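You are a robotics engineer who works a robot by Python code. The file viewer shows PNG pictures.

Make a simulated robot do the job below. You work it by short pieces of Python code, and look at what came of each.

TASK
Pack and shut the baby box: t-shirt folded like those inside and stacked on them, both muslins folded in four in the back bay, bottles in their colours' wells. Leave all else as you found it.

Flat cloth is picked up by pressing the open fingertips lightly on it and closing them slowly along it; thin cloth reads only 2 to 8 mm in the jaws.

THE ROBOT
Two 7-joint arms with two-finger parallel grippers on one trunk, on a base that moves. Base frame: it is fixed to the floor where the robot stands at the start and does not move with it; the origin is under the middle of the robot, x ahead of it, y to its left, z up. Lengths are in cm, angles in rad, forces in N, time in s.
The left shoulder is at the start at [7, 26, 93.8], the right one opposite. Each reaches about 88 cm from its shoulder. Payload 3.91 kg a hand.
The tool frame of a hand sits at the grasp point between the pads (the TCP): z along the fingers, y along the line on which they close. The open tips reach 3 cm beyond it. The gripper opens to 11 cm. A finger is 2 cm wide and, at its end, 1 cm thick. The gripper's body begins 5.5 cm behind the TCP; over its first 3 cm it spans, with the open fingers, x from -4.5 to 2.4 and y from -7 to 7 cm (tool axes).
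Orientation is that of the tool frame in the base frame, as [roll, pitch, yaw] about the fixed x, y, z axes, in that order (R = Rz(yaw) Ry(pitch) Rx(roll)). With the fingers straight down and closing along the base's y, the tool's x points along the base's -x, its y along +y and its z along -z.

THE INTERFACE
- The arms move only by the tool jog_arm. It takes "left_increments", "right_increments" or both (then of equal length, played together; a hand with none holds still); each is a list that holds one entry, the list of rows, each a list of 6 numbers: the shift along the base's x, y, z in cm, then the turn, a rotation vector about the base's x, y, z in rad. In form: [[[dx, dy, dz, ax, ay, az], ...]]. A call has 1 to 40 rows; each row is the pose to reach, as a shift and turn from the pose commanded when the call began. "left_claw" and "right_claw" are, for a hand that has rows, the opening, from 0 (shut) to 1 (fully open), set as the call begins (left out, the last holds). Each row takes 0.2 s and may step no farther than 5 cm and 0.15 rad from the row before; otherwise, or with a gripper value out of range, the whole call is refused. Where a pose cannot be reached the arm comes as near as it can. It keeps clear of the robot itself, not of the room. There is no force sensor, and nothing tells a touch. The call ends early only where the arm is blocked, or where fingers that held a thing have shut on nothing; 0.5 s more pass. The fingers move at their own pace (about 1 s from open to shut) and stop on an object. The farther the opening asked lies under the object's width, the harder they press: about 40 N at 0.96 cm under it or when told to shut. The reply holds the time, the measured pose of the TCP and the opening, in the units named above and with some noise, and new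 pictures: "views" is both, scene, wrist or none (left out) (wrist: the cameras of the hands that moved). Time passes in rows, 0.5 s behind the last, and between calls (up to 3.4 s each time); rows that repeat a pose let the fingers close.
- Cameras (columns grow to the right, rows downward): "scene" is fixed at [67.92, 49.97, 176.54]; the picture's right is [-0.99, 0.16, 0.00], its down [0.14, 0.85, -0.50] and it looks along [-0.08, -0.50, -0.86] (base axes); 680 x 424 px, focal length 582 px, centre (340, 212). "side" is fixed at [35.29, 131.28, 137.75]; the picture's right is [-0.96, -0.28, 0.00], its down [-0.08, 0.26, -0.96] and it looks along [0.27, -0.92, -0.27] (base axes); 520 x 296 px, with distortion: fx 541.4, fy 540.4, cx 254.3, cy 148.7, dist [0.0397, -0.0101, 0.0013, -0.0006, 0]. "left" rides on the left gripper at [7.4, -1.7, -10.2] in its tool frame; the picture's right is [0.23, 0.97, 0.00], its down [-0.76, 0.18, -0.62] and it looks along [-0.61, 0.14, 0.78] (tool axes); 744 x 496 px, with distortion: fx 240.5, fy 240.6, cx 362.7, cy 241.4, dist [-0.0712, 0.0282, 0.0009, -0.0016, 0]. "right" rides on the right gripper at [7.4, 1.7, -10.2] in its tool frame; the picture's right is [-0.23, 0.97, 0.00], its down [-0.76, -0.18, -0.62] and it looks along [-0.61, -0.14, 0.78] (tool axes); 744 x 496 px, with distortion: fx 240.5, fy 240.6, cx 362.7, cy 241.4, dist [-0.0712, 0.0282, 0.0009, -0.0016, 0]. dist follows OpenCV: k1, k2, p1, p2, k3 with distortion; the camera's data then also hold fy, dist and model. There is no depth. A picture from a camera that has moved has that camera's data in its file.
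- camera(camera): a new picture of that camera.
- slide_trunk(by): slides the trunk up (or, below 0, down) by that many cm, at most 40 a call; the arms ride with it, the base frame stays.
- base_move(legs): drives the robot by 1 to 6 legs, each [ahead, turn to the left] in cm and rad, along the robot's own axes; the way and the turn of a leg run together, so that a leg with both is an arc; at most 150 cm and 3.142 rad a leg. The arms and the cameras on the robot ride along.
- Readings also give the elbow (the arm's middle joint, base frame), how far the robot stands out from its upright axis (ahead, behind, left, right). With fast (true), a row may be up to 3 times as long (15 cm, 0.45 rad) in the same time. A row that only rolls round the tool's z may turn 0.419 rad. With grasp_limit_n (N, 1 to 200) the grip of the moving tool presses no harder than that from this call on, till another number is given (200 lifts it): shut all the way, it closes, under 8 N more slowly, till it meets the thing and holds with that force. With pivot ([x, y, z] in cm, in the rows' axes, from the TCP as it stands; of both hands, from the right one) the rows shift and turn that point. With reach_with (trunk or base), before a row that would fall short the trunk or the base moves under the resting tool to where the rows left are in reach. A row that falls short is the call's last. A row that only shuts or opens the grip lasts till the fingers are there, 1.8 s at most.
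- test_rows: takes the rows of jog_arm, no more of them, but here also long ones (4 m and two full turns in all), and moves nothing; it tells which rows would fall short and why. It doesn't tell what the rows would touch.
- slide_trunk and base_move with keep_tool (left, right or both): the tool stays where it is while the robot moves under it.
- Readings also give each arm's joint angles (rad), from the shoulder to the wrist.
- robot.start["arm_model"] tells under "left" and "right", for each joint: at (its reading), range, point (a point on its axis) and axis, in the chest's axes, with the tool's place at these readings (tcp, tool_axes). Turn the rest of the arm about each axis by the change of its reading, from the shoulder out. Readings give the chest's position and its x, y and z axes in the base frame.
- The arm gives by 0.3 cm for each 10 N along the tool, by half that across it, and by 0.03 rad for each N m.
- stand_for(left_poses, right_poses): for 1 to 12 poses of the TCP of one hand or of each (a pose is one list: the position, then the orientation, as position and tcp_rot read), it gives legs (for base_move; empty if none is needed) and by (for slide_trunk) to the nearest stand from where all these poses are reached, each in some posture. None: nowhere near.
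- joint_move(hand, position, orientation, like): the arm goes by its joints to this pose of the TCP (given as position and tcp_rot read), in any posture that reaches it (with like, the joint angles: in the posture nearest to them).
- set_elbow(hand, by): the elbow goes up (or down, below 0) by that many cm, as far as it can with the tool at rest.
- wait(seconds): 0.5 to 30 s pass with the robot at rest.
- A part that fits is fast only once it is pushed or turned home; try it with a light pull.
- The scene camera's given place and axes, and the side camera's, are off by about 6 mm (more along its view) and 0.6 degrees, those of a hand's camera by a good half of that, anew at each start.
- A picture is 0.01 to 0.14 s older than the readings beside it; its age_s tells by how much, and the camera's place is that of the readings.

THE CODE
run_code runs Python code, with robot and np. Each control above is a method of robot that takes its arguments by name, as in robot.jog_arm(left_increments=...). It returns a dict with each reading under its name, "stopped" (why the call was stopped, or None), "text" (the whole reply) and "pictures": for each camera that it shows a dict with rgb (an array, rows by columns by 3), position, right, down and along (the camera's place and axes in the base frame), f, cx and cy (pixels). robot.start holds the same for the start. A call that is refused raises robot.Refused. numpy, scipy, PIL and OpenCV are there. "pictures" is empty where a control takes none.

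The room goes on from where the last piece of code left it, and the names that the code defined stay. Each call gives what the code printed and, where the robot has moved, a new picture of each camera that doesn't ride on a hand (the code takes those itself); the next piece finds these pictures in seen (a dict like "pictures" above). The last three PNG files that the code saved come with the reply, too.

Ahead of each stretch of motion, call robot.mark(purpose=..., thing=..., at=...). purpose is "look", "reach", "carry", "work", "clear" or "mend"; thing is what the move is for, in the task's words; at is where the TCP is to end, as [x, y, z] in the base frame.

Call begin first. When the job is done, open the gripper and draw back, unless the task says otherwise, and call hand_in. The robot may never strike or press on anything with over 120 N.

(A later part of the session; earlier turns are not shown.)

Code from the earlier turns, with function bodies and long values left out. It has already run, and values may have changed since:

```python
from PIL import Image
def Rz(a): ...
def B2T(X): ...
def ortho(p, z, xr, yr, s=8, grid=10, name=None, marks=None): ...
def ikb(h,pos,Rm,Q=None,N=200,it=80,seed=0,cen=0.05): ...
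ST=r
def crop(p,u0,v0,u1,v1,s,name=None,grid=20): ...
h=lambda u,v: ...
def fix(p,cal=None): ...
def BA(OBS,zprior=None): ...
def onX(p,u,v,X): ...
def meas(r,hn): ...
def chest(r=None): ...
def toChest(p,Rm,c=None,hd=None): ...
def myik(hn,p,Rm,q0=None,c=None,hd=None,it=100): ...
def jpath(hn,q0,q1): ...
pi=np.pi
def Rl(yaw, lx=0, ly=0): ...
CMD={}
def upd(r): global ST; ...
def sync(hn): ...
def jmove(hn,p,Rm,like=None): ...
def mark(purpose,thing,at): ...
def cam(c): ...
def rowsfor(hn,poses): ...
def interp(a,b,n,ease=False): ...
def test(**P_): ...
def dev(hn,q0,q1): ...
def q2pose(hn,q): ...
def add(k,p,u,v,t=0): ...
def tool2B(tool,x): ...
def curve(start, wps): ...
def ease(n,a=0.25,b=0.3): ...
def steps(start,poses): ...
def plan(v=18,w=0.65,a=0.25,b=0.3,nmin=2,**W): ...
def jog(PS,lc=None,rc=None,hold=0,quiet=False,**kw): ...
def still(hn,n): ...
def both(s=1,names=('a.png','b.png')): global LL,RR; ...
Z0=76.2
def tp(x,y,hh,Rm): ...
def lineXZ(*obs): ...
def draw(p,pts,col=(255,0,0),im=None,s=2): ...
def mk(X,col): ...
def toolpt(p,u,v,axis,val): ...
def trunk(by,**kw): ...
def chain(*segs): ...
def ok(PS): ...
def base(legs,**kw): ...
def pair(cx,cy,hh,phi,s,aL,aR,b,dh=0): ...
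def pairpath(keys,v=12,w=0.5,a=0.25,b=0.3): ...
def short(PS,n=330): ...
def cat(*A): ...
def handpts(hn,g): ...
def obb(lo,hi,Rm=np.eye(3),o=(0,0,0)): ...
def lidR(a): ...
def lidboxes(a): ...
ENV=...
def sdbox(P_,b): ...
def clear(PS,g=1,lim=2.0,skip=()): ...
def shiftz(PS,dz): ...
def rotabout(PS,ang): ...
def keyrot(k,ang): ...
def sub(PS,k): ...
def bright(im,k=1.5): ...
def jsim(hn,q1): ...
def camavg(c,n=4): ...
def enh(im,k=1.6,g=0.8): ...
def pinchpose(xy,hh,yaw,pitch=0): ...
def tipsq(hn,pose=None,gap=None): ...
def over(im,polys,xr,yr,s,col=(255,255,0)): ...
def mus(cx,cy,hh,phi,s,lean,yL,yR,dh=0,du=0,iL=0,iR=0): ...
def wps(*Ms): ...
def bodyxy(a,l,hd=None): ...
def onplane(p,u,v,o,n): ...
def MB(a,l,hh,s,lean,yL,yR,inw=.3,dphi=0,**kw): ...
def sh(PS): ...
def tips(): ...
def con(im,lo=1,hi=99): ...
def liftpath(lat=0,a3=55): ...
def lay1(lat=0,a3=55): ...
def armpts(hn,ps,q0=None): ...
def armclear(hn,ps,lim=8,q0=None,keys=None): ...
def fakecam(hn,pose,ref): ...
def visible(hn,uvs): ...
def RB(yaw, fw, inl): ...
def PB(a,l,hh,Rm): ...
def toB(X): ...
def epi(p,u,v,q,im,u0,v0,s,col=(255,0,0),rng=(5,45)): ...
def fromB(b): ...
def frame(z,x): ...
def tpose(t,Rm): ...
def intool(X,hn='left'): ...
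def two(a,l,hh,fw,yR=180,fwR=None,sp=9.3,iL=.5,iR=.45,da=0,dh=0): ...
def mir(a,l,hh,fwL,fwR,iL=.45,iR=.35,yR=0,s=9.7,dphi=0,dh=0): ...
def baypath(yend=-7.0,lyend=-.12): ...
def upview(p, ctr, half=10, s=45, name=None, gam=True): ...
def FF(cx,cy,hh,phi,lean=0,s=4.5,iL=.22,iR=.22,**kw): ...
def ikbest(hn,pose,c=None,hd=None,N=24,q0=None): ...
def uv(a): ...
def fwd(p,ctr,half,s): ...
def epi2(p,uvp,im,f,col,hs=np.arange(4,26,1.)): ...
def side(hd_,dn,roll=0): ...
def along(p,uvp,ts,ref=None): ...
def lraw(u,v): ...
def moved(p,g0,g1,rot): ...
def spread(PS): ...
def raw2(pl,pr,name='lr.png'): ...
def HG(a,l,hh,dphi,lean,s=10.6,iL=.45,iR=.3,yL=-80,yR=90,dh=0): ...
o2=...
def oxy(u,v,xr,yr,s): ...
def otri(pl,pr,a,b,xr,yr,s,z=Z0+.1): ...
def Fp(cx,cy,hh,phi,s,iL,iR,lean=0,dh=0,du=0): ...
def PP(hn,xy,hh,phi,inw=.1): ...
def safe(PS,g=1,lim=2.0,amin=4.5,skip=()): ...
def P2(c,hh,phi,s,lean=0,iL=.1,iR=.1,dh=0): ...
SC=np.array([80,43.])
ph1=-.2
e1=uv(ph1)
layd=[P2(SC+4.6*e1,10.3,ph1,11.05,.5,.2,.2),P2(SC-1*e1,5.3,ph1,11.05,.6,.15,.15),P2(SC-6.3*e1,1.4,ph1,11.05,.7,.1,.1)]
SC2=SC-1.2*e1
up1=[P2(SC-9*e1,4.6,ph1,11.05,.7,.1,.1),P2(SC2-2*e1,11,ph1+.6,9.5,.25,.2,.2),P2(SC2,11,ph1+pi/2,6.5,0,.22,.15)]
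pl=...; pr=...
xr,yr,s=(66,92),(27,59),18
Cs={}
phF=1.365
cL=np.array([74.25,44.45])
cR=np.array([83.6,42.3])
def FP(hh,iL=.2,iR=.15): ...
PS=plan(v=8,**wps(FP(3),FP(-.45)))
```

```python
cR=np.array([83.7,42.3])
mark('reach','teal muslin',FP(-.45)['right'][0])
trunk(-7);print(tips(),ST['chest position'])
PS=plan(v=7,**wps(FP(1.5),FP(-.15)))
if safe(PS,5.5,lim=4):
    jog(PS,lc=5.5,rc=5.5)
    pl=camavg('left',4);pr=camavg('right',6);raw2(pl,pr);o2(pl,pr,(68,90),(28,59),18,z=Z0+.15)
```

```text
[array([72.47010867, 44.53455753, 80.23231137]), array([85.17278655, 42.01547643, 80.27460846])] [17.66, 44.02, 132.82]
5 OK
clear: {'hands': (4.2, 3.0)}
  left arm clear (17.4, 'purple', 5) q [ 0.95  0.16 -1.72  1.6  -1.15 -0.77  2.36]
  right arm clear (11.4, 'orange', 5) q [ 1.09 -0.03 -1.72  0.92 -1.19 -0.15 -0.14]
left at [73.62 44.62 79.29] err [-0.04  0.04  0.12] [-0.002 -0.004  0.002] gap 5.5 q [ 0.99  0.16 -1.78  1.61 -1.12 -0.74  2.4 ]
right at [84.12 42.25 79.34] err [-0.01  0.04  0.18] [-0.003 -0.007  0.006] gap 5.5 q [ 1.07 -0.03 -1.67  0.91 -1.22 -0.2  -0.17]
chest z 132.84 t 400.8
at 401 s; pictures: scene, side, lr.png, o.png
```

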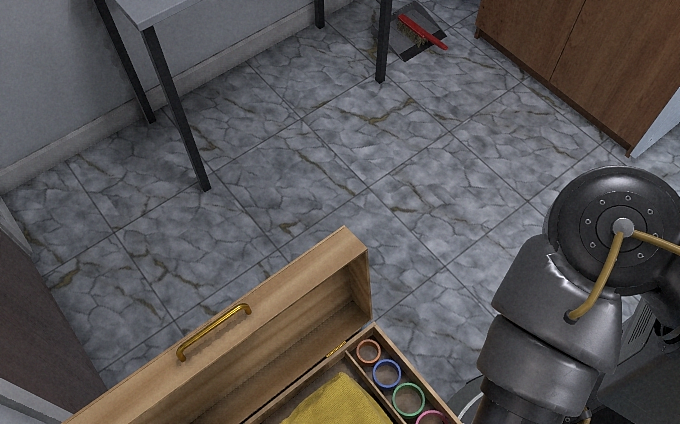

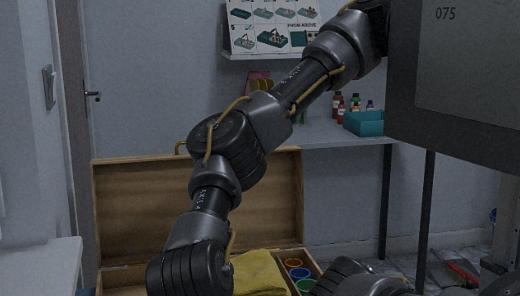

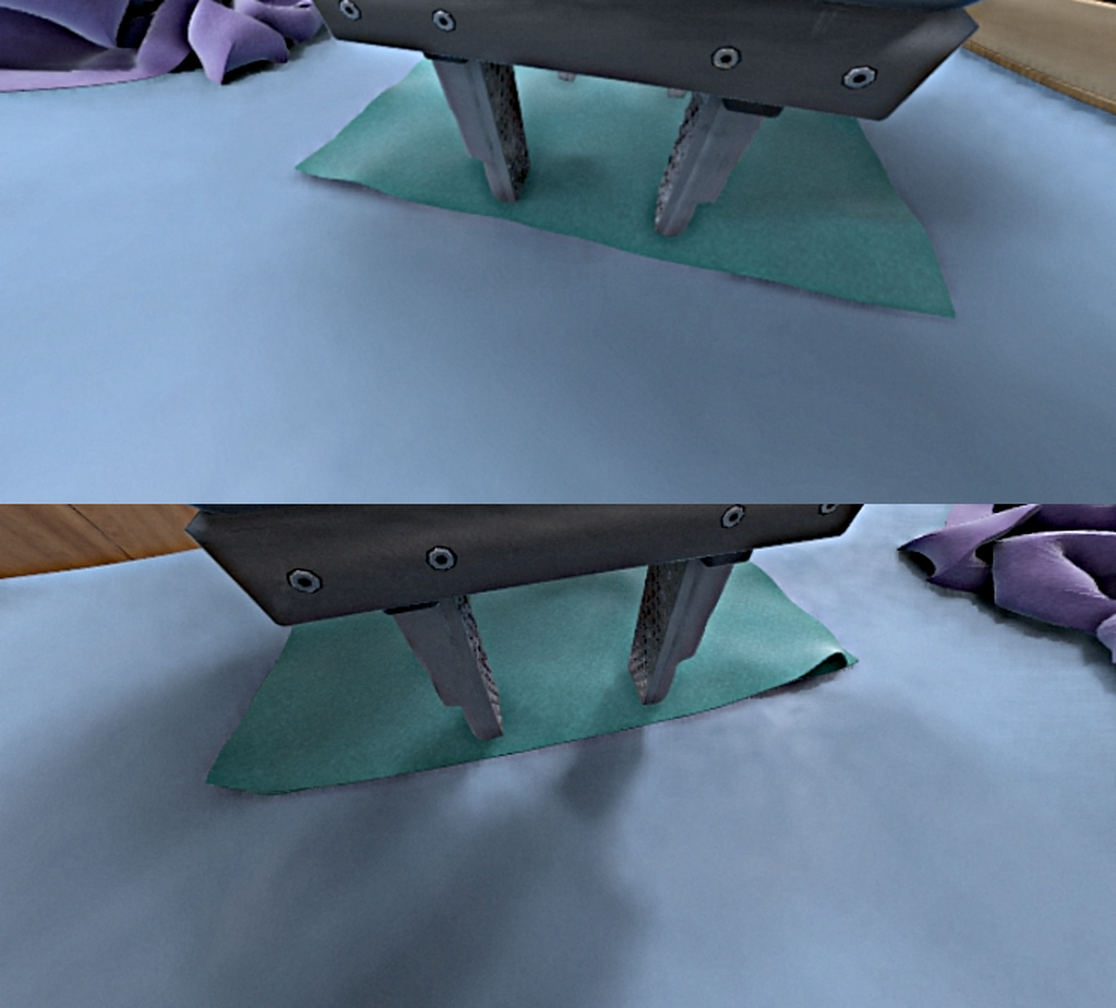

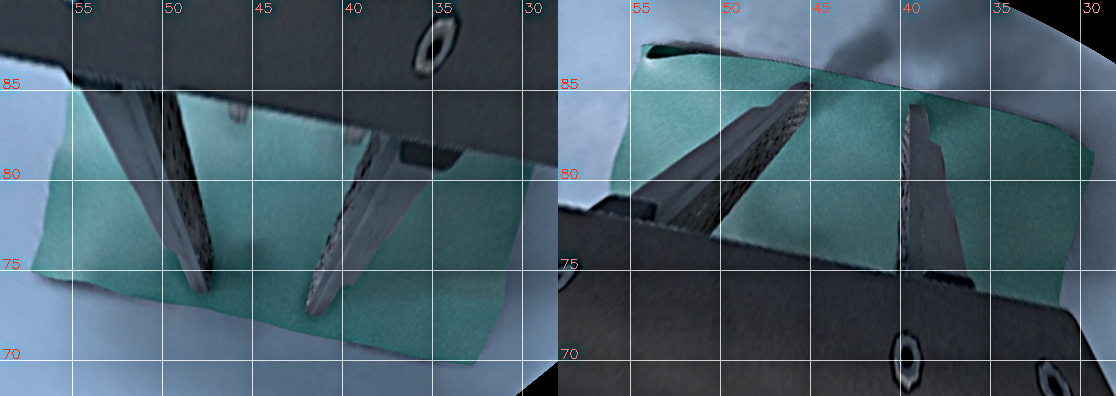

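```python
jog({h_:[FP(-.42)[h_]]*2 for h_ in ('left','right')},quiet=True)
jog({h_:[CMD[h_]] for h_ in CMD},lc=3,rc=3,grasp_limit_n=7.8)
pl=camavg('left',4);pr=camavg('right',8)
def zoomtips(p,name=None,s=7):
    im=crop(p,295,150,435,240,s,None,0)[::-1,::-1].copy();im=enh(im,1.7,.7)
    if name: Image.fromarray(im).save(name)
    return im
Image.fromarray(np.vstack([zoomtips(pl)[:500],zoomtips(pr)[:500]])).save('z.png')
```

```text
left at [73.59 44.5  79.28] err [-0.08 -0.08  0.38] [-0.003 -0.006  0.   ] gap 3.01 q [ 0.99  0.15 -1.78  1.61 -1.11 -0.74  2.39]
right at [84.11 42.31 79.33] err [-0.03  0.11  0.44] [-0.003 -0.005 -0.001] gap 3.01 q [ 1.07 -0.03 -1.67  0.9  -1.22 -0.19 -0.17]
chest z 132.83 t 403.5
at 404 s; pictures: scene, side, z.png
```

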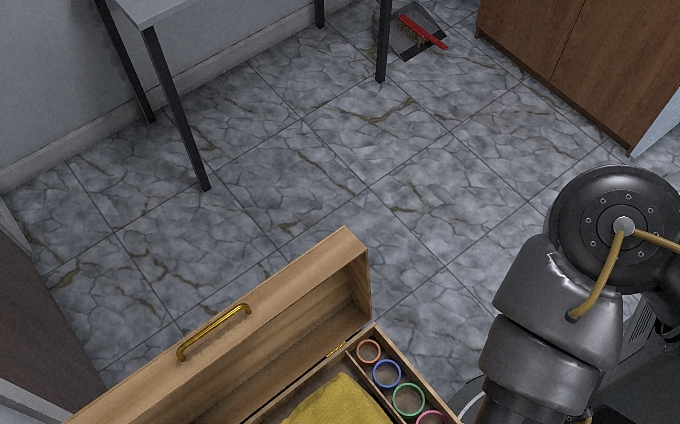

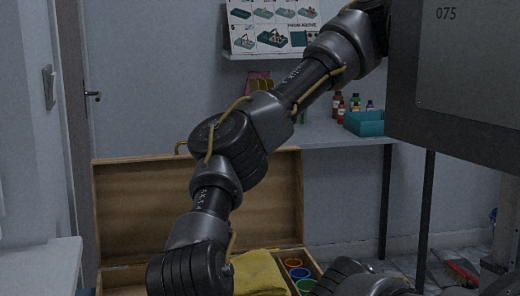

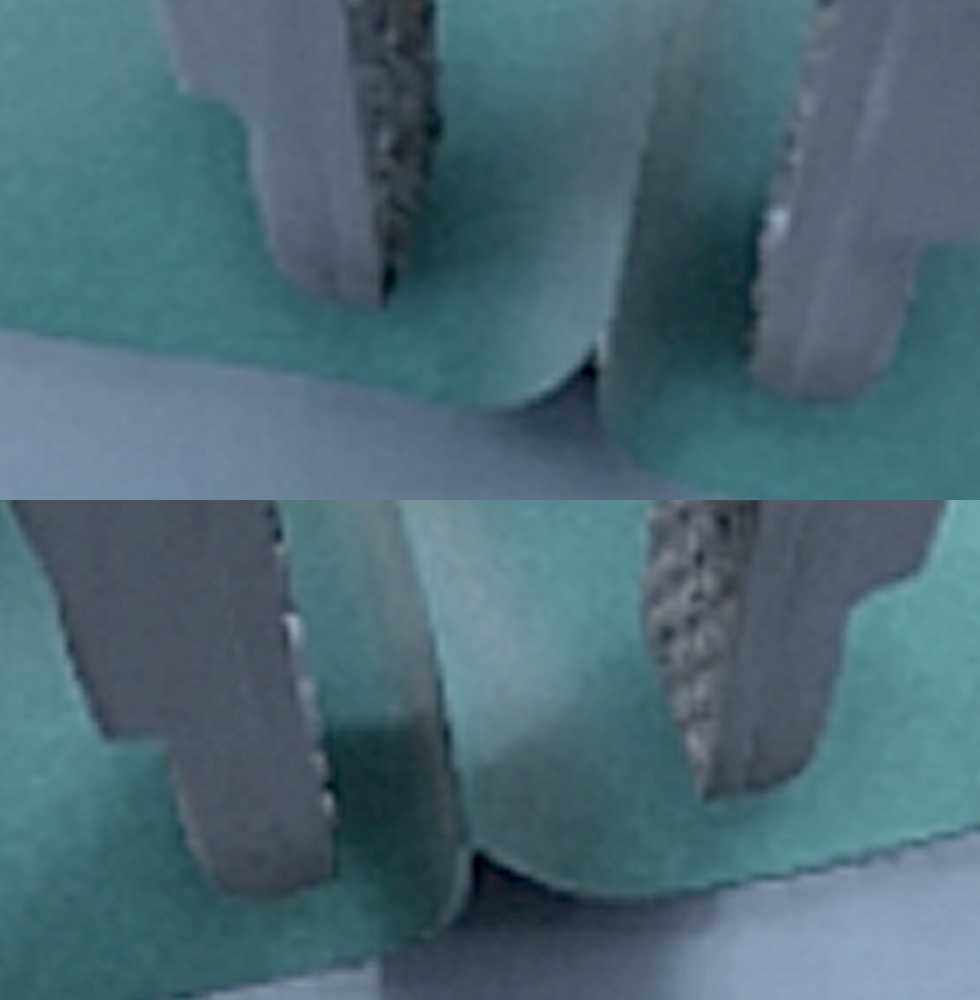

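```python
raw2(pl,pr);Image.fromarray(enh(ortho(pr,Z0+.15,(76,90),(27,58),s=34,grid=5))).save('o.png')
```

```text
at 404 s; pictures: lr.png, o.png
```

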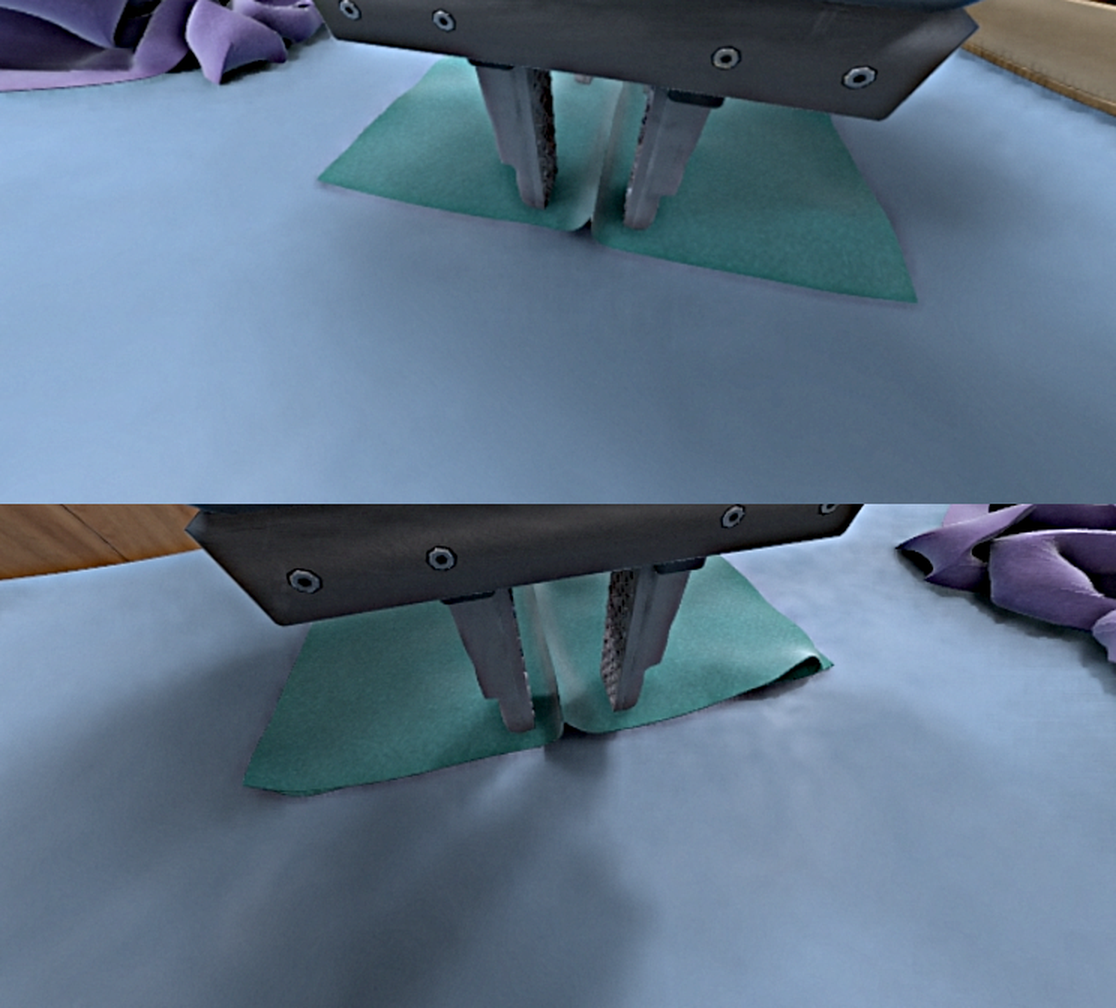

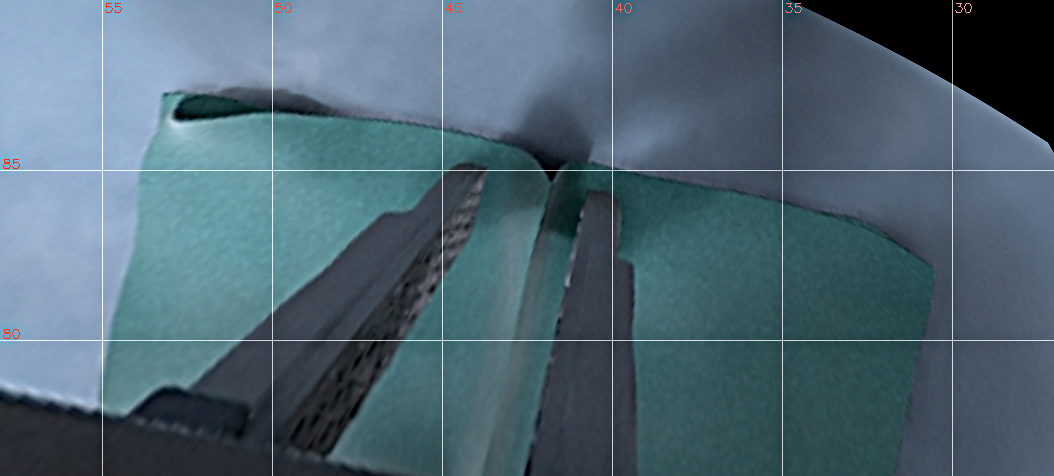

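```python
def armsim(hn,ps,c,hd,q0):
    q=np.array(q0);best=(99,);ee=0;mm=9
    for i,(p,Rm) in enumerate(ps):
        cc=c[i] if np.ndim(c)==2 else c;hh_=hd[i] if np.ndim(hd)==1 else hd
        pc,Rc_=toChest(p,Rm,cc,hh_);Q,e,m,pts=ikb(hn,pc,Rc_,Q=[q],it=25,cen=0.005);q=Q[0];ee=max(ee,e[0]);mm=min(mm,m[0])
        P=pts[0]@Rz(hh_).T+cc
        X=np.vstack([np.linspace(P[2],P[3],6),np.linspace(P[3],P[4],8),P[5],P[6]]);rad=np.r_[[6]*6,[5.5]*8,5.5,4.5]
        for k,b in ENV.items():
            d=sdbox(X,b)-rad;j=d.argmin()
            if d[j]<best[0]: best=(round(float(d[j]),1),k,i+1,int(j))
    print(' ',hn,'clear',best,'err %.2f margin %.2f'%(ee,mm),'q',q.round(2),'elbow',P[3].round(1));return q
def turned(pose,c,da):
    return (c+Rz(da)@(pose[0]-c),Rz(da)@pose[1])
def planfrom(start,**kw):
    keep=dict(CMD);CMD.update(start);PS=plan(**kw);CMD.update(keep);return PS
c0,hd0=chest();HB=-.45;da=HB-hd0;YC=2.5;SS=4.8
over_bay=P2((97,YC),18,0,SS,.25,.33,.05)
pre={h_:turned(over_bay[h_],c0,-da) for h_ in over_bay};print([(p+3*R[:,2]).round(1) for p,R in pre.values()])
mid=(cL+cR)/2
lift2=[P2(mid,7,phF,SS,0,.22,.15),P2(mid+[2,1],14,phF-.15,SS,.05,.25,.12),pre]
PS1=plan(v=13,w=.6,**wps(*lift2));safe(PS1,.4,lim=3)
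layb=[P2((100.3,YC),13,0,SS,.25,.33,.05),P2((99.3,YC),10.3,0,SS,.25,.33,.05),P2((94.5,YC),6.3,0,SS,.27,.33,.05),P2((89.8,YC),2.4,0,SS,.3,.33,.05)]
PS2=planfrom(over_bay,v=9,**wps(*layb));clear(PS2,2,lim=3.5)
for h_ in PS1:
    q=armsim(h_,PS1[h_],c0,hd0,ST[h_+'_joint angles'])
    an=np.linspace(0,da,12);q=armsim(h_,[turned(pre[h_],c0,a) for a in an],c0,hd0+an,q)
    q=armsim(h_,PS2[h_],c0,HB,q)
clear({h_:[turned(pre[h_],c0,a) for a in an] for h_ in pre},.4,lim=5)
```

```text
[array([96.3, 54.7, 94.2]), array([102.8,  47.7,  94.2])]
22 OK
clear: {('right', 'sill'): (1.7, 22.0, (0.6, -0.6, 2.6)), 'hands': (3.9, 14.0)}
  left arm clear (15.7, 'wall', 22) q [ 1.44  0.23 -1.77  1.36 -0.99 -0.33  1.56]
  right arm clear (4.9, 'wall', 22) q [ 1.46 -0.05 -1.8   0.74 -1.09  0.04  0.39]
clear: {('left', 'sill'): (3.0, 5.0, (-0.6, 1.4, 2.6)), ('left', 'boxL'): (1.4, 17.0, (0.6, -1.9, -1.0)), ('left', 'shirt'): (1.0, 17.0, (-0.6, -2.3, -4.0)), ('left', 'div2'): (1.3, 17.0, (0.6, -1.9, -1.0)), ('right', 'lid top'): (1.7, 4.0, (8.2, 1.9, -11.0)), ('right', 'sill'): (3.0, 5.0, (-0.6, -1.4, 2.6)), ('right', 'shirt'): (0.8, 17.0, (0.6, 2.3, -4.0)), ('right', 'div2'): (1.5, 17.0, (0.6, 1.5, 1.0)), 'hands': (4.1, 17.0)}
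  left clear (15.7, 'wall', 22, 15) err 0.00 margin 0.09 q [ 1.44  0.23 -1.77  1.36 -0.99 -0.33  1.56] elbow [ 69.3  73.3 127.5]
  left clear (9.9, 'wall', 7, 15) err 0.00 margin 0.42 q [ 1.4   0.24 -1.67  1.35 -1.05 -0.38  1.51] elbow [ 89.8  39.7 126. ]
  left clear (6.1, 'shirt', 17, 15) err 0.00 margin 0.42 q [ 1.01  0.18 -1.61  1.26 -0.79 -0.7   1.25] elbow [ 84.3  39.9 112.6]
  right clear (4.9, 'wall', 22, 14) err 0.00 margin 0.16 q [ 1.46 -0.05 -1.8   0.74 -1.09  0.04  0.39] elbow [ 85.   23.1 128. ]
  right clear (3.6, 'wall', 4, 15) err 0.00 margin 0.35 q [ 1.44 -0.05 -1.74  0.72 -1.12  0.    0.35] elbow [ 67.1  -8.1 127.6]
  right clear (3.7, 'lid top', 17, 11) err 0.19 margin 0.00 q [ 1.19  0.11 -1.85  0.97 -0.8  -0.22  0.39] elbow [ 62.3 -12.6 117.9]
clear: {('left', 'sill'): (3.3, 7.0, (-0.6, 0.6, 2.6)), ('right', 'sill'): (1.0, 4.0, (0.6, 0.6, 2.6)), ('right', 'wall'): (1.0, 4.0, (2.2, -5.0, -5.7)), ('right', 'lid top'): (2.6, 12.0, (8.2, 1.9, -11.0)), 'hands': (4.2, 12.0)}
at 404 s; pictures: scene, side
```

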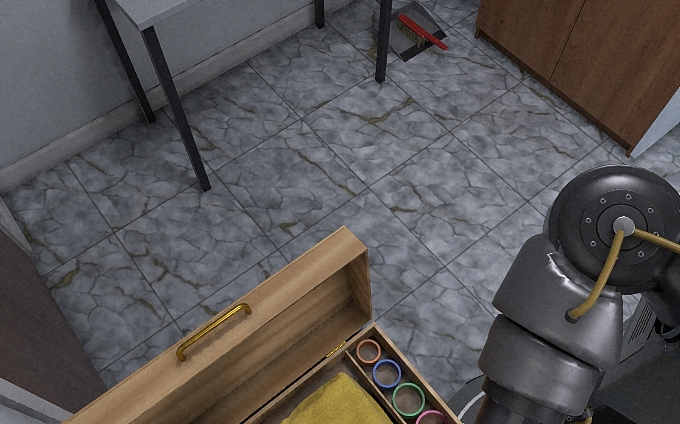

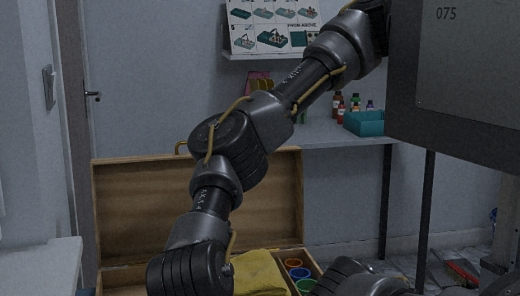

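```python
def bayplan(YC=3.0,iL=.4,iR=-.02,HB=-.45,fwd=0,xe=90.4,he=2.4,show=False):
    c0,hd0=chest();da=HB-hd0
    ob=P2((88,8),20.5,.05,SS,.2,.35,.03)
    pre={h_:turned(ob[h_],c0,-da) for h_ in ob}
    c1=c0+np.r_[fwd*uv(HB),0];ob={h_:(ob[h_][0]+c1-c0,ob[h_][1]) for h_ in ob}
    lift2=[P2(mid,7,phF,SS,0,.22,.15),P2(mid+[2,1],14,phF-.15,SS,.05,.25,.12),pre]
    PS1=plan(v=13,w=.6,**wps(*lift2));safe(PS1,.4,lim=3)
    app=[P2((96,YC+1),18.5,0,SS,.3,iL,iR),P2((100.6,YC),12.8,0,SS,.35,iL,iR)]
    layb=[P2((99.7,YC),10.3,0,SS,.33,iL,iR),P2((95,YC),6.3,0,SS,.28,iL,iR),P2((xe,YC),he,0,SS,.24,iL,iR)]
    PS2=cat(planfrom(ob,v=11,**wps(*app)),planfrom(app[-1],v=9,**wps(*layb)));clear(PS2,2,lim=3.5)
    for h_ in PS1:
        q=armsim(h_,PS1[h_],c0,hd0,ST[h_+'_joint angles'])
        an=np.linspace(0,da,12);q=armsim(h_,[turned(pre[h_],c0,a) for a in an],c0,hd0+an,q)
        q=armsim(h_,PS2[h_],c1,HB,q)
    clear({h_:[turned(pre[h_],c0,a) for a in an] for h_ in pre},.4,lim=5)
    return lift2,app,layb
for kw in (dict(),dict(fwd=4),dict(HB=-.38,fwd=4)):
    print(kw);bayplan(**kw)
```

```text
{}
15 OK
clear: {'hands': (4.2, 12.0)}
  left arm clear (17.6, 'purple', 1) q [ 1.51  0.33 -1.81  1.86 -1.1  -0.45  1.99]
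  right arm clear (11.5, 'orange', 1) q [ 1.53  0.09 -1.77  1.36 -1.2  -0.12  0.77]
clear: {('left', 'sill'): (2.7, 11.0, (-0.6, 1.4, 2.6)), ('left', 'boxL'): (0.7, 23.0, (0.6, -1.9, -1.0)), ('left', 'div2'): (1.8, 23.0, (0.6, -1.9, -1.0)), ('left', 'shirt'): (2.1, 23.0, (-2.4, -5.0, -5.7)), ('right', 'lid top'): (3.1, 9.0, (8.2, 1.9, -11.0)), ('right', 'sill'): (2.7, 11.0, (0.6, -1.4, 2.6)), ('right', 'shirt'): (1.6, 23.0, (-2.4, 5.0, -5.7)), ('right', 'div2'): (2.2, 23.0, (-0.6, 1.5, 1.0)), 'hands': (4.1, 9.0)}
  left clear (17.6, 'purple', 1, 15) err 0.00 margin 0.09 q [ 1.51  0.33 -1.81  1.86 -1.1  -0.45  1.99] elbow [ 67.6  76.9 130. ]
  left clear (12.9, 'wall', 12, 5) err 0.00 margin 0.35 q [ 1.5   0.34 -1.79  1.86 -1.11 -0.46  1.98] elbow [ 91.1  43.2 129.7]
  left clear (7.0, 'shirt', 23, 15) err 0.00 margin 0.36 q [ 1.    0.24 -1.59  1.28 -0.71 -0.61  1.19] elbow [ 85.   42.2 112.5]
  right clear (11.5, 'orange', 1, 15) err 0.00 margin 0.15 q [ 1.53  0.09 -1.77  1.36 -1.2  -0.12  0.77] elbow [ 87.1  18.2 130.7]
  right clear (13.1, 'wall', 4, 14) err 0.00 margin 0.28 q [ 1.57  0.08 -1.84  1.38 -1.14 -0.07  0.8 ] elbow [ 65.5 -13.  131.9]
  right clear (5.7, 'lid top', 23, 11) err 0.00 margin 0.14 q [ 1.15  0.01 -1.74  0.81 -0.93 -0.28  0.29] elbow [ 63.5  -9.1 117.1]
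clear: {'hands': (4.3, 12.0)}
{'fwd': 4}
15 OK
clear: {'hands': (4.2, 12.0)}
  left arm clear (17.6, 'purple', 1) q [ 1.51  0.33 -1.81  1.86 -1.1  -0.45  1.99]
  right arm clear (11.5, 'orange', 1) q [ 1.53  0.09 -1.77  1.36 -1.2  -0.12  0.77]
clear: {('left', 'sill'): (2.7, 8.0, (-0.6, 1.4, 2.6)), ('left', 'boxL'): (0.7, 20.0, (0.6, -1.9, -1.0)), ('left', 'div2'): (1.8, 20.0, (0.6, -1.9, -1.0)), ('left', 'shirt'): (2.1, 20.0, (-2.4, -5.0, -5.7)), ('right', 'lid top'): (3.1, 6.0, (8.2, 1.9, -11.0)), ('right', 'sill'): (2.7, 8.0, (0.6, -1.4, 2.6)), ('right', 'shirt'): (1.6, 20.0, (-2.4, 5.0, -5.7)), ('right', 'div2'): (2.2, 20.0, (-0.6, 1.5, 1.0)), 'hands': (4.1, 7.0)}
  left clear (17.6, 'purple', 1, 15) err 0.00 margin 0.09 q [ 1.51  0.33 -1.81  1.86 -1.1  -0.45  1.99] elbow [ 67.6  76.9 130. ]
  left clear (12.9, 'wall', 12, 5) err 0.00 margin 0.35 q [ 1.5   0.34 -1.79  1.86 -1.11 -0.46  1.98] elbow [ 91.1  43.2 129.7]
  left clear (7.0, 'shirt', 20, 15) err 0.00 margin 0.37 q [ 0.97  0.28 -1.62  1.44 -0.72 -0.7   1.27] elbow [ 88.6  42.3 111.8]
  right clear (11.5, 'orange', 1, 15) err 0.00 margin 0.15 q [ 1.53  0.09 -1.77  1.36 -1.2  -0.12  0.77] elbow [ 87.1  18.2 130.7]
  right clear (13.1, 'wall', 4, 14) err 0.00 margin 0.28 q [ 1.57  0.08 -1.84  1.38 -1.14 -0.07  0.8 ] elbow [ 65.5 -13.  131.9]
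  right clear (3.6, 'handle', 20, 9) err 0.00 margin 0.34 q [ 1.12  0.1  -1.69  1.06 -0.98 -0.43  0.39] elbow [ 65.3 -13.7 116.1]
clear: {'hands': (4.3, 12.0)}
{'HB': -0.38, 'fwd': 4}
15 OK
clear: {'hands': (3.9, 10.0)}
  left arm clear (17.6, 'purple', 1) q [ 1.51  0.25 -1.79  1.78 -1.09 -0.42  1.92]
  right arm clear (11.5, 'orange', 1) q [ 1.53  0.19 -1.78  1.46 -1.2  -0.14  0.84]
clear: {('left', 'sill'): (2.7, 8.0, (-0.6, 1.4, 2.6)), ('left', 'boxL'): (0.7, 20.0, (0.6, -1.9, -1.0)), ('left', 'div2'): (1.8, 20.0, (0.6, -1.9, -1.0)), ('left', 'shirt'): (2.1, 20.0, (-2.4, -5.0, -5.7)), ('right', 'lid top'): (3.1, 6.0, (8.2, 1.9, -11.0)), ('right', 'sill'): (2.7, 8.0, (0.6, -1.4, 2.6)), ('right', 'shirt'): (1.6, 20.0, (-2.4, 5.0, -5.7)), ('right', 'div2'): (2.2, 20.0, (-0.6, 1.5, 1.0)), 'hands': (4.1, 7.0)}
  left clear (17.6, 'purple', 1, 15) err 0.00 margin 0.10 q [ 1.51  0.25 -1.79  1.78 -1.09 -0.42  1.92] elbow [ 69.1  74.2 129.8]
  left clear (14.4, 'wall', 12, 5) err 0.00 margin 0.36 q [ 1.49  0.25 -1.77  1.78 -1.11 -0.43  1.92] elbow [ 89.6  43.9 129.4]
  left clear (7.0, 'shirt', 20, 15) err 0.00 margin 0.38 q [ 0.98  0.19 -1.62  1.36 -0.73 -0.67  1.22] elbow [ 86.9  42.5 111.7]
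  right clear (11.5, 'orange', 1, 15) err 0.00 margin 0.15 q [ 1.53  0.19 -1.78  1.46 -1.2  -0.14  0.84] elbow [ 88.   14.5 130.9]
  right clear (13.1, 'wall', 3, 14) err 0.00 margin 0.28 q [ 1.58  0.18 -1.85  1.48 -1.14 -0.1   0.87] elbow [ 66.9 -14.2 132.2]
  right clear (2.8, 'handle', 20, 9) err 0.00 margin 0.34 q [ 1.13  0.21 -1.71  1.18 -0.97 -0.45  0.47] elbow [ 66.5 -15.3 116.4]
clear: {'hands': (4.3, 12.0)}
at 404 s; pictures: scene, side
```

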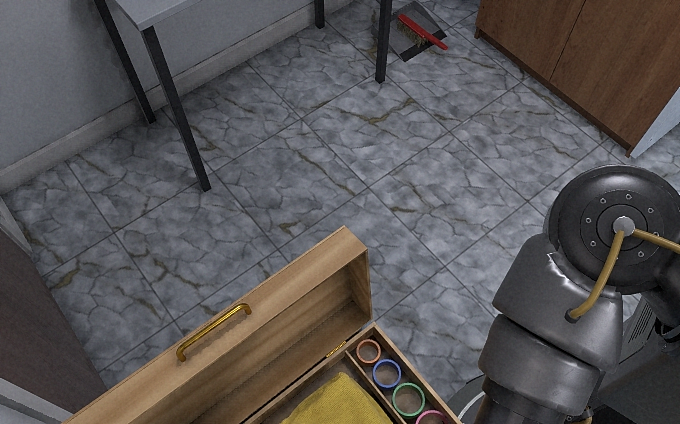

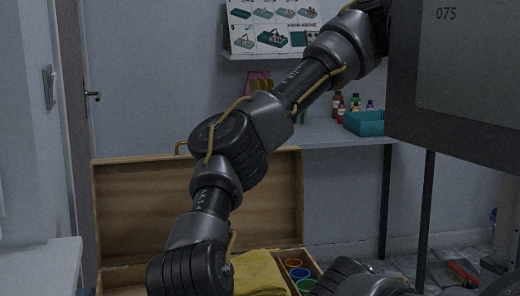

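```python
import io,contextlib
with contextlib.redirect_stdout(io.StringIO()): lift2,app,layb=bayplan(YC=2.7,iL=.38,iR=-.01)
jog({h_:[CMD[h_]] for h_ in CMD},lc=0,rc=0,grasp_limit_n=7.8)
pl=camavg('left',2);pr=camavg('right',2)
Image.fromarray(np.vstack([zoomtips(pl)[:500],zoomtips(pr)[:500]])).save('z.png');o2(pl,pr,(68,90),(28,59),18,z=Z0+.15)
```

```text
left at [73.59 44.49 79.28] err [-0.08 -0.09  0.38] [-0.003 -0.006  0.004] gap 0.29 q [ 0.98  0.15 -1.78  1.61 -1.12 -0.74  2.39]
right at [84.1  42.31 79.32] err [-0.04  0.1   0.43] [-0.005 -0.006  0.001] gap 0.64 q [ 1.07 -0.04 -1.67  0.89 -1.22 -0.19 -0.18]
chest z 132.83 t 405.9
at 406 s; pictures: scene, side, z.png, o.png
```

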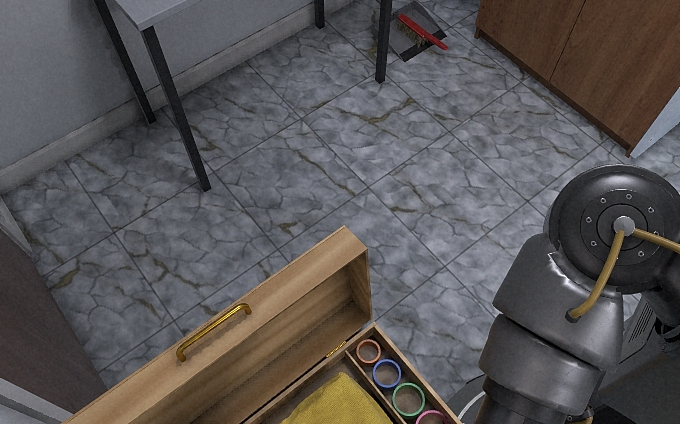

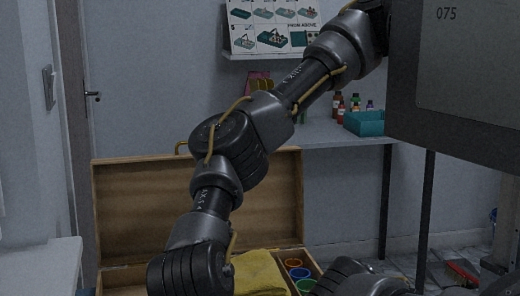

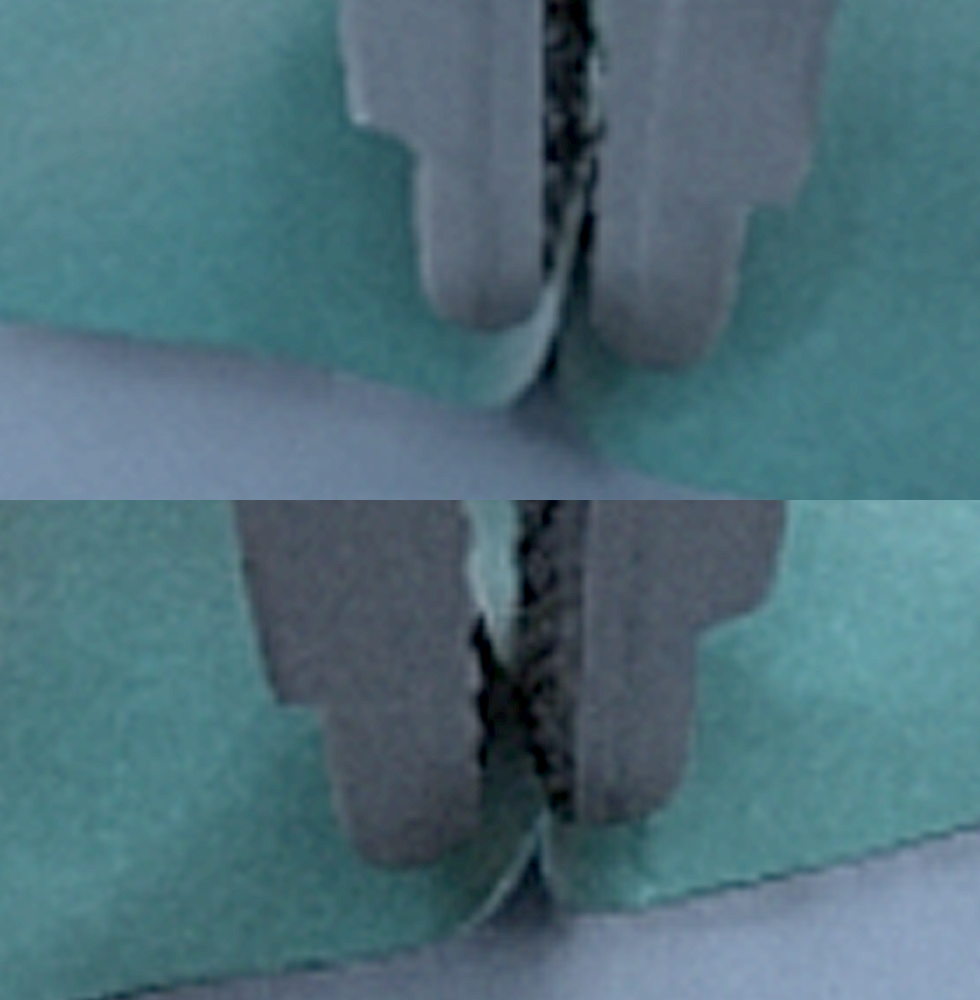

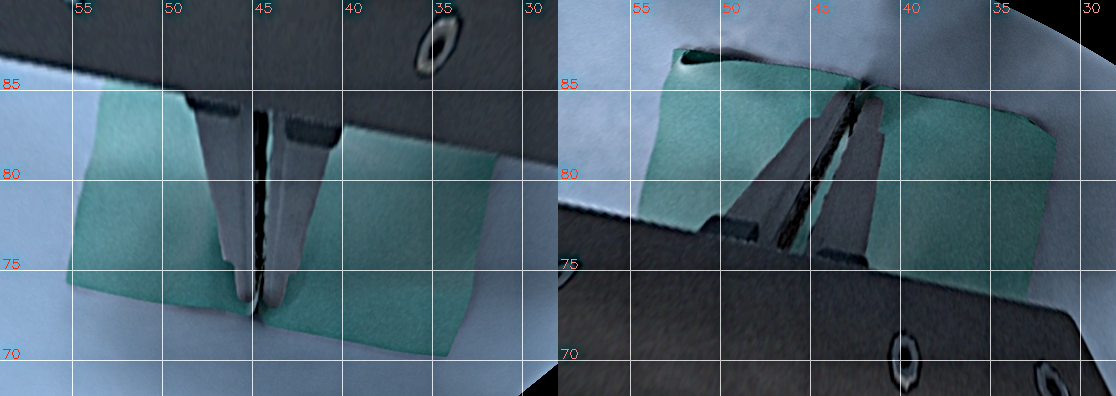

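```python
mark('carry','teal muslin',layb[-1]['right'][0])
jog({h_:[CMD[h_]] for h_ in CMD},lc=0,rc=0,grasp_limit_n=40)
PS=plan(v=13,w=.6,**wps(*lift2))
if safe(PS,.4,lim=3):
    jog(PS)
    pl=cam('left');pr=cam('right');raw2(pl,pr)
```

```text
left at [73.59 44.49 79.28] err [-0.08 -0.09  0.38] [-0.002 -0.004  0.006] gap 0.29 q [ 0.98  0.15 -1.78  1.61 -1.12 -0.74  2.39]
right at [84.1  42.31 79.32] err [-0.04  0.1   0.43] [-0.005 -0.006  0.001] gap 0.64 q [ 1.07 -0.04 -1.67  0.89 -1.22 -0.19 -0.18]
chest z 132.83 t 406.2
15 OK
clear: {'hands': (4.2, 12.0)}
  left arm clear (17.6, 'purple', 1) q [ 1.51  0.33 -1.81  1.86 -1.1  -0.45  1.99]
  right arm clear (11.5, 'orange', 1) q [ 1.53  0.09 -1.77  1.36 -1.2  -0.12  0.77]
left at [84.61 52.74 99.41] err [-0.02  0.03 -0.05] [-0.    -0.004  0.003] gap 0.29 q [ 1.53  0.33 -1.84  1.88 -1.07 -0.45  2.01]
right at [92.25 45.29 99.57] err [-0.06  0.03 -0.07] [-0.01   0.002  0.   ] gap 0.32 q [ 1.49  0.09 -1.7   1.35 -1.26 -0.16  0.74]
chest z 132.83 t 409.8
at 410 s; pictures: scene, side, lr.png
```

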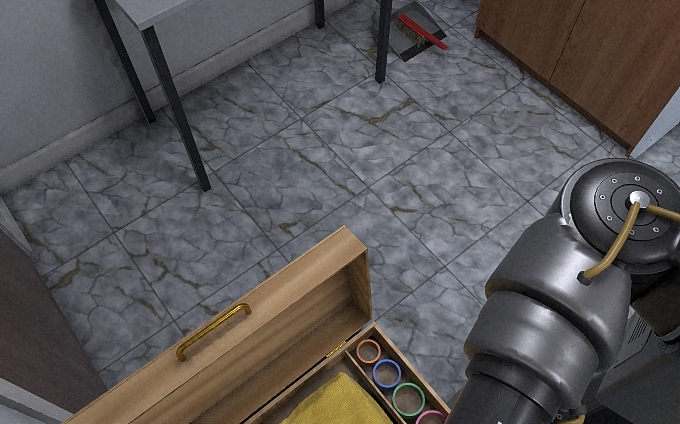

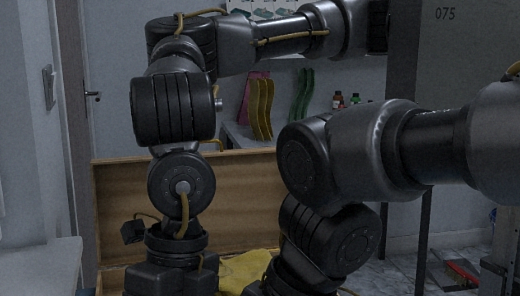

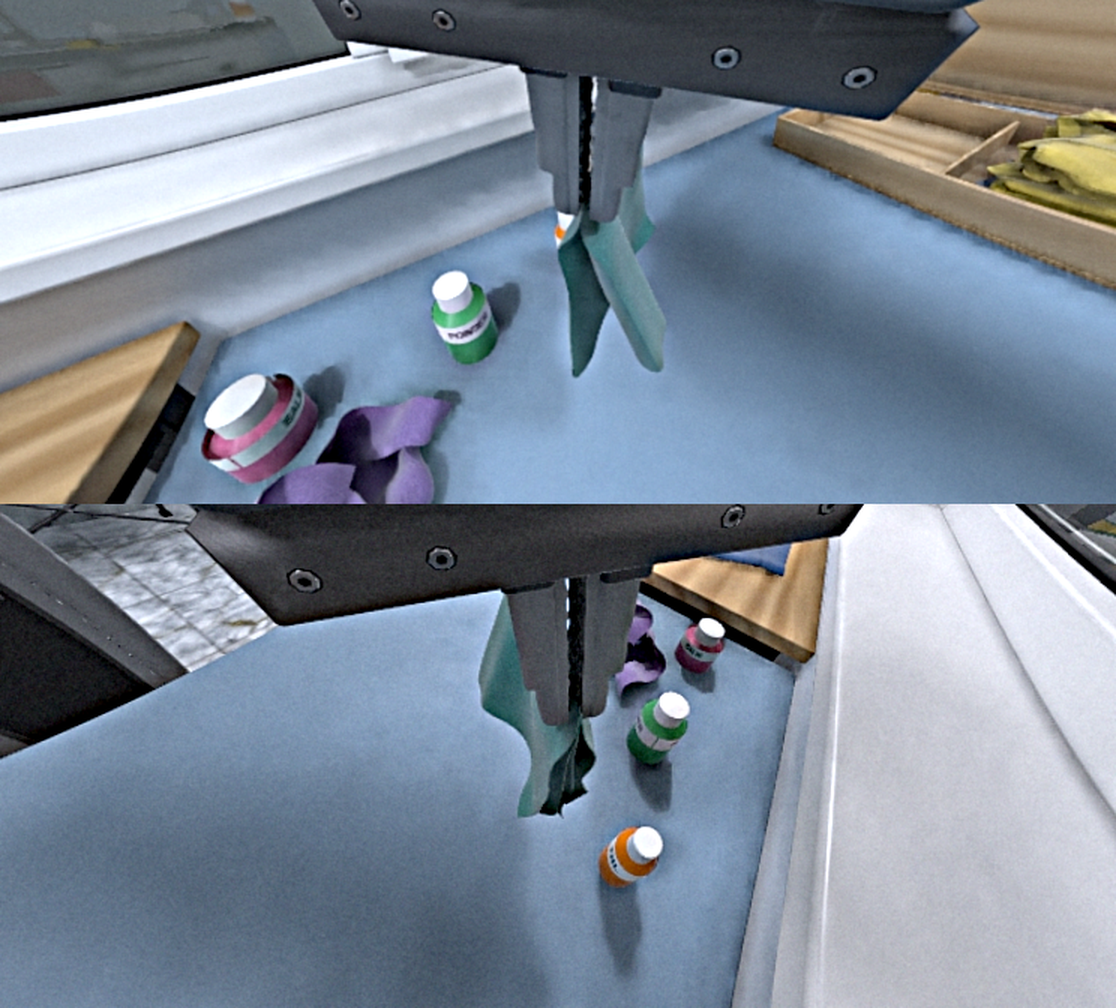

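```python
r=base([[0,-.75]]);HD=chest()[1];print(chest(),tips(),B2T(ST['right_elbow']),ST['left_finger_gap'],ST['right_finger_gap'])
pl=cam('left');pr=cam('right');raw2(pl,pr);o2(pl,pr,(76,108),(-16,18),17,z=81)
```

```text
left T[87.1 14.1 99.4] rot[2.94 0.35 2.13] gap 0.29
right T[87.7  3.5 99.6] rot[-2.95  0.03 -1.02] gap 0.32
base T[36.7 30.2] hd -0.454 chest z 132.8 t 413.0 | stopped: None
qL [1.532, 0.332, -1.841, 1.878, -1.073, -0.454, 2.007] qR [1.492, 0.087, -1.696, 1.346, -1.264, -0.159, 0.742]
(array([ 36.62639153,  30.20840849, 132.83      ]), -0.454) [array([87.79690216, 13.13885612, 96.62357013]), array([88.26079481,  3.56784951, 96.64588878])] [ 65.49051996 -12.98775557 129.4       ] 0.29 0.32
at 414 s; pictures: scene, side, lr.png, o.png
```

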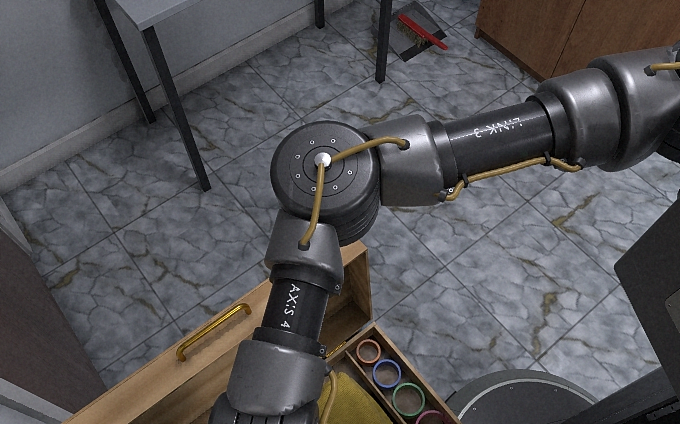

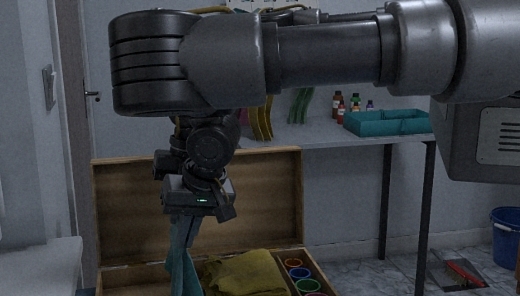

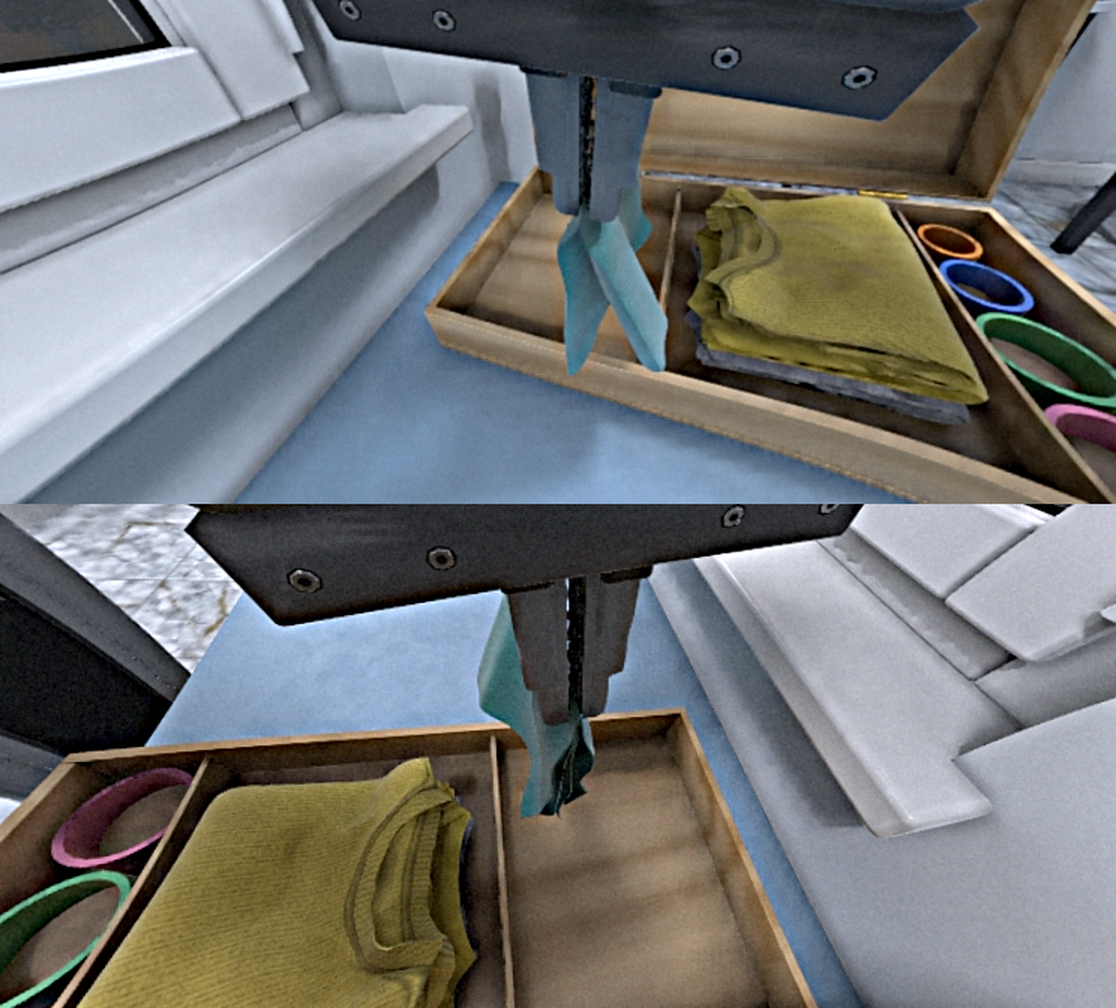

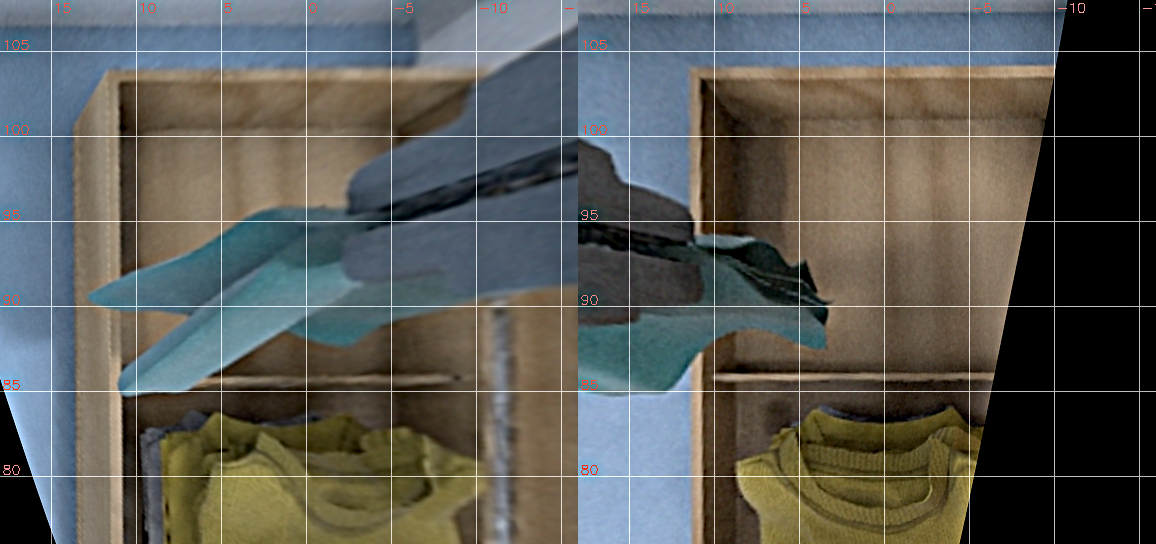

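```python
YC=2.3;iL,iR=.38,-.03
app=[P2((96,YC+1),18.5,0,SS,.38,iL,iR),P2((100.6,YC),12.3,0,SS,.48,iL,iR)]
layb=[P2((100,YC),10.2,0,SS,.48,iL,iR),P2((96.8,YC),9.0,0,SS,.44,iL,iR),P2((93.4,YC),5.8,0,SS,.34,iL,iR),P2((90.3,YC),2.4,0,SS,.24,iL,iR)]
PS=chain(dict(v=11,**wps(*app)),dict(v=8,**wps(*layb)))
if safe(PS,1.5,lim=3,amin=4):
    jog(plan(v=11,**wps(*app)));print(B2T(ST['right_elbow']))
    pl=cam('left');pr=cam('right');raw2(pl,pr)
```

```text
25 OK
clear: {('left', 'boxL'): (1.4, 25.0, (0.6, -1.6, -1.0)), ('left', 'shirt'): (2.0, 25.0, (-2.4, -5.0, -5.7)), ('left', 'div2'): (2.0, 25.0, (0.6, -1.6, -1.0)), ('right', 'lid top'): (2.7, 8.0, (8.2, 1.9, -11.0)), ('right', 'shirt'): (1.5, 25.0, (-2.4, 5.0, -5.7)), ('right', 'div2'): (2.3, 25.0, (-0.6, 1.6, -1.0)), 'hands': (3.6, 10.0)}
  left arm clear (6.6, 'shirt', 25) q [ 0.99  0.21 -1.56  1.25 -0.75 -0.62  1.18]
  right arm clear (4.6, 'lid top', 25) q [ 1.11  0.04 -1.59  0.8  -0.97 -0.39  0.17]
left at [99.19  8.02 90.95] err [-0.03 -0.07 -0.02] [ 0.     0.    -0.005] gap 0.26 q [ 1.37  0.18 -1.97  1.3  -0.72 -0.55  1.55]
right at [99.19 -2.47 91.18] err [-0.02 -0.05  0.02] [-0.     0.005  0.006] gap 0.32 q [ 1.33 -0.02 -1.83  0.78 -0.78 -0.2   0.33]
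chest z 132.93 t 416.8
[ 66.05203257  -8.62258621 123.        ]
at 417 s; pictures: scene, side, lr.png
```

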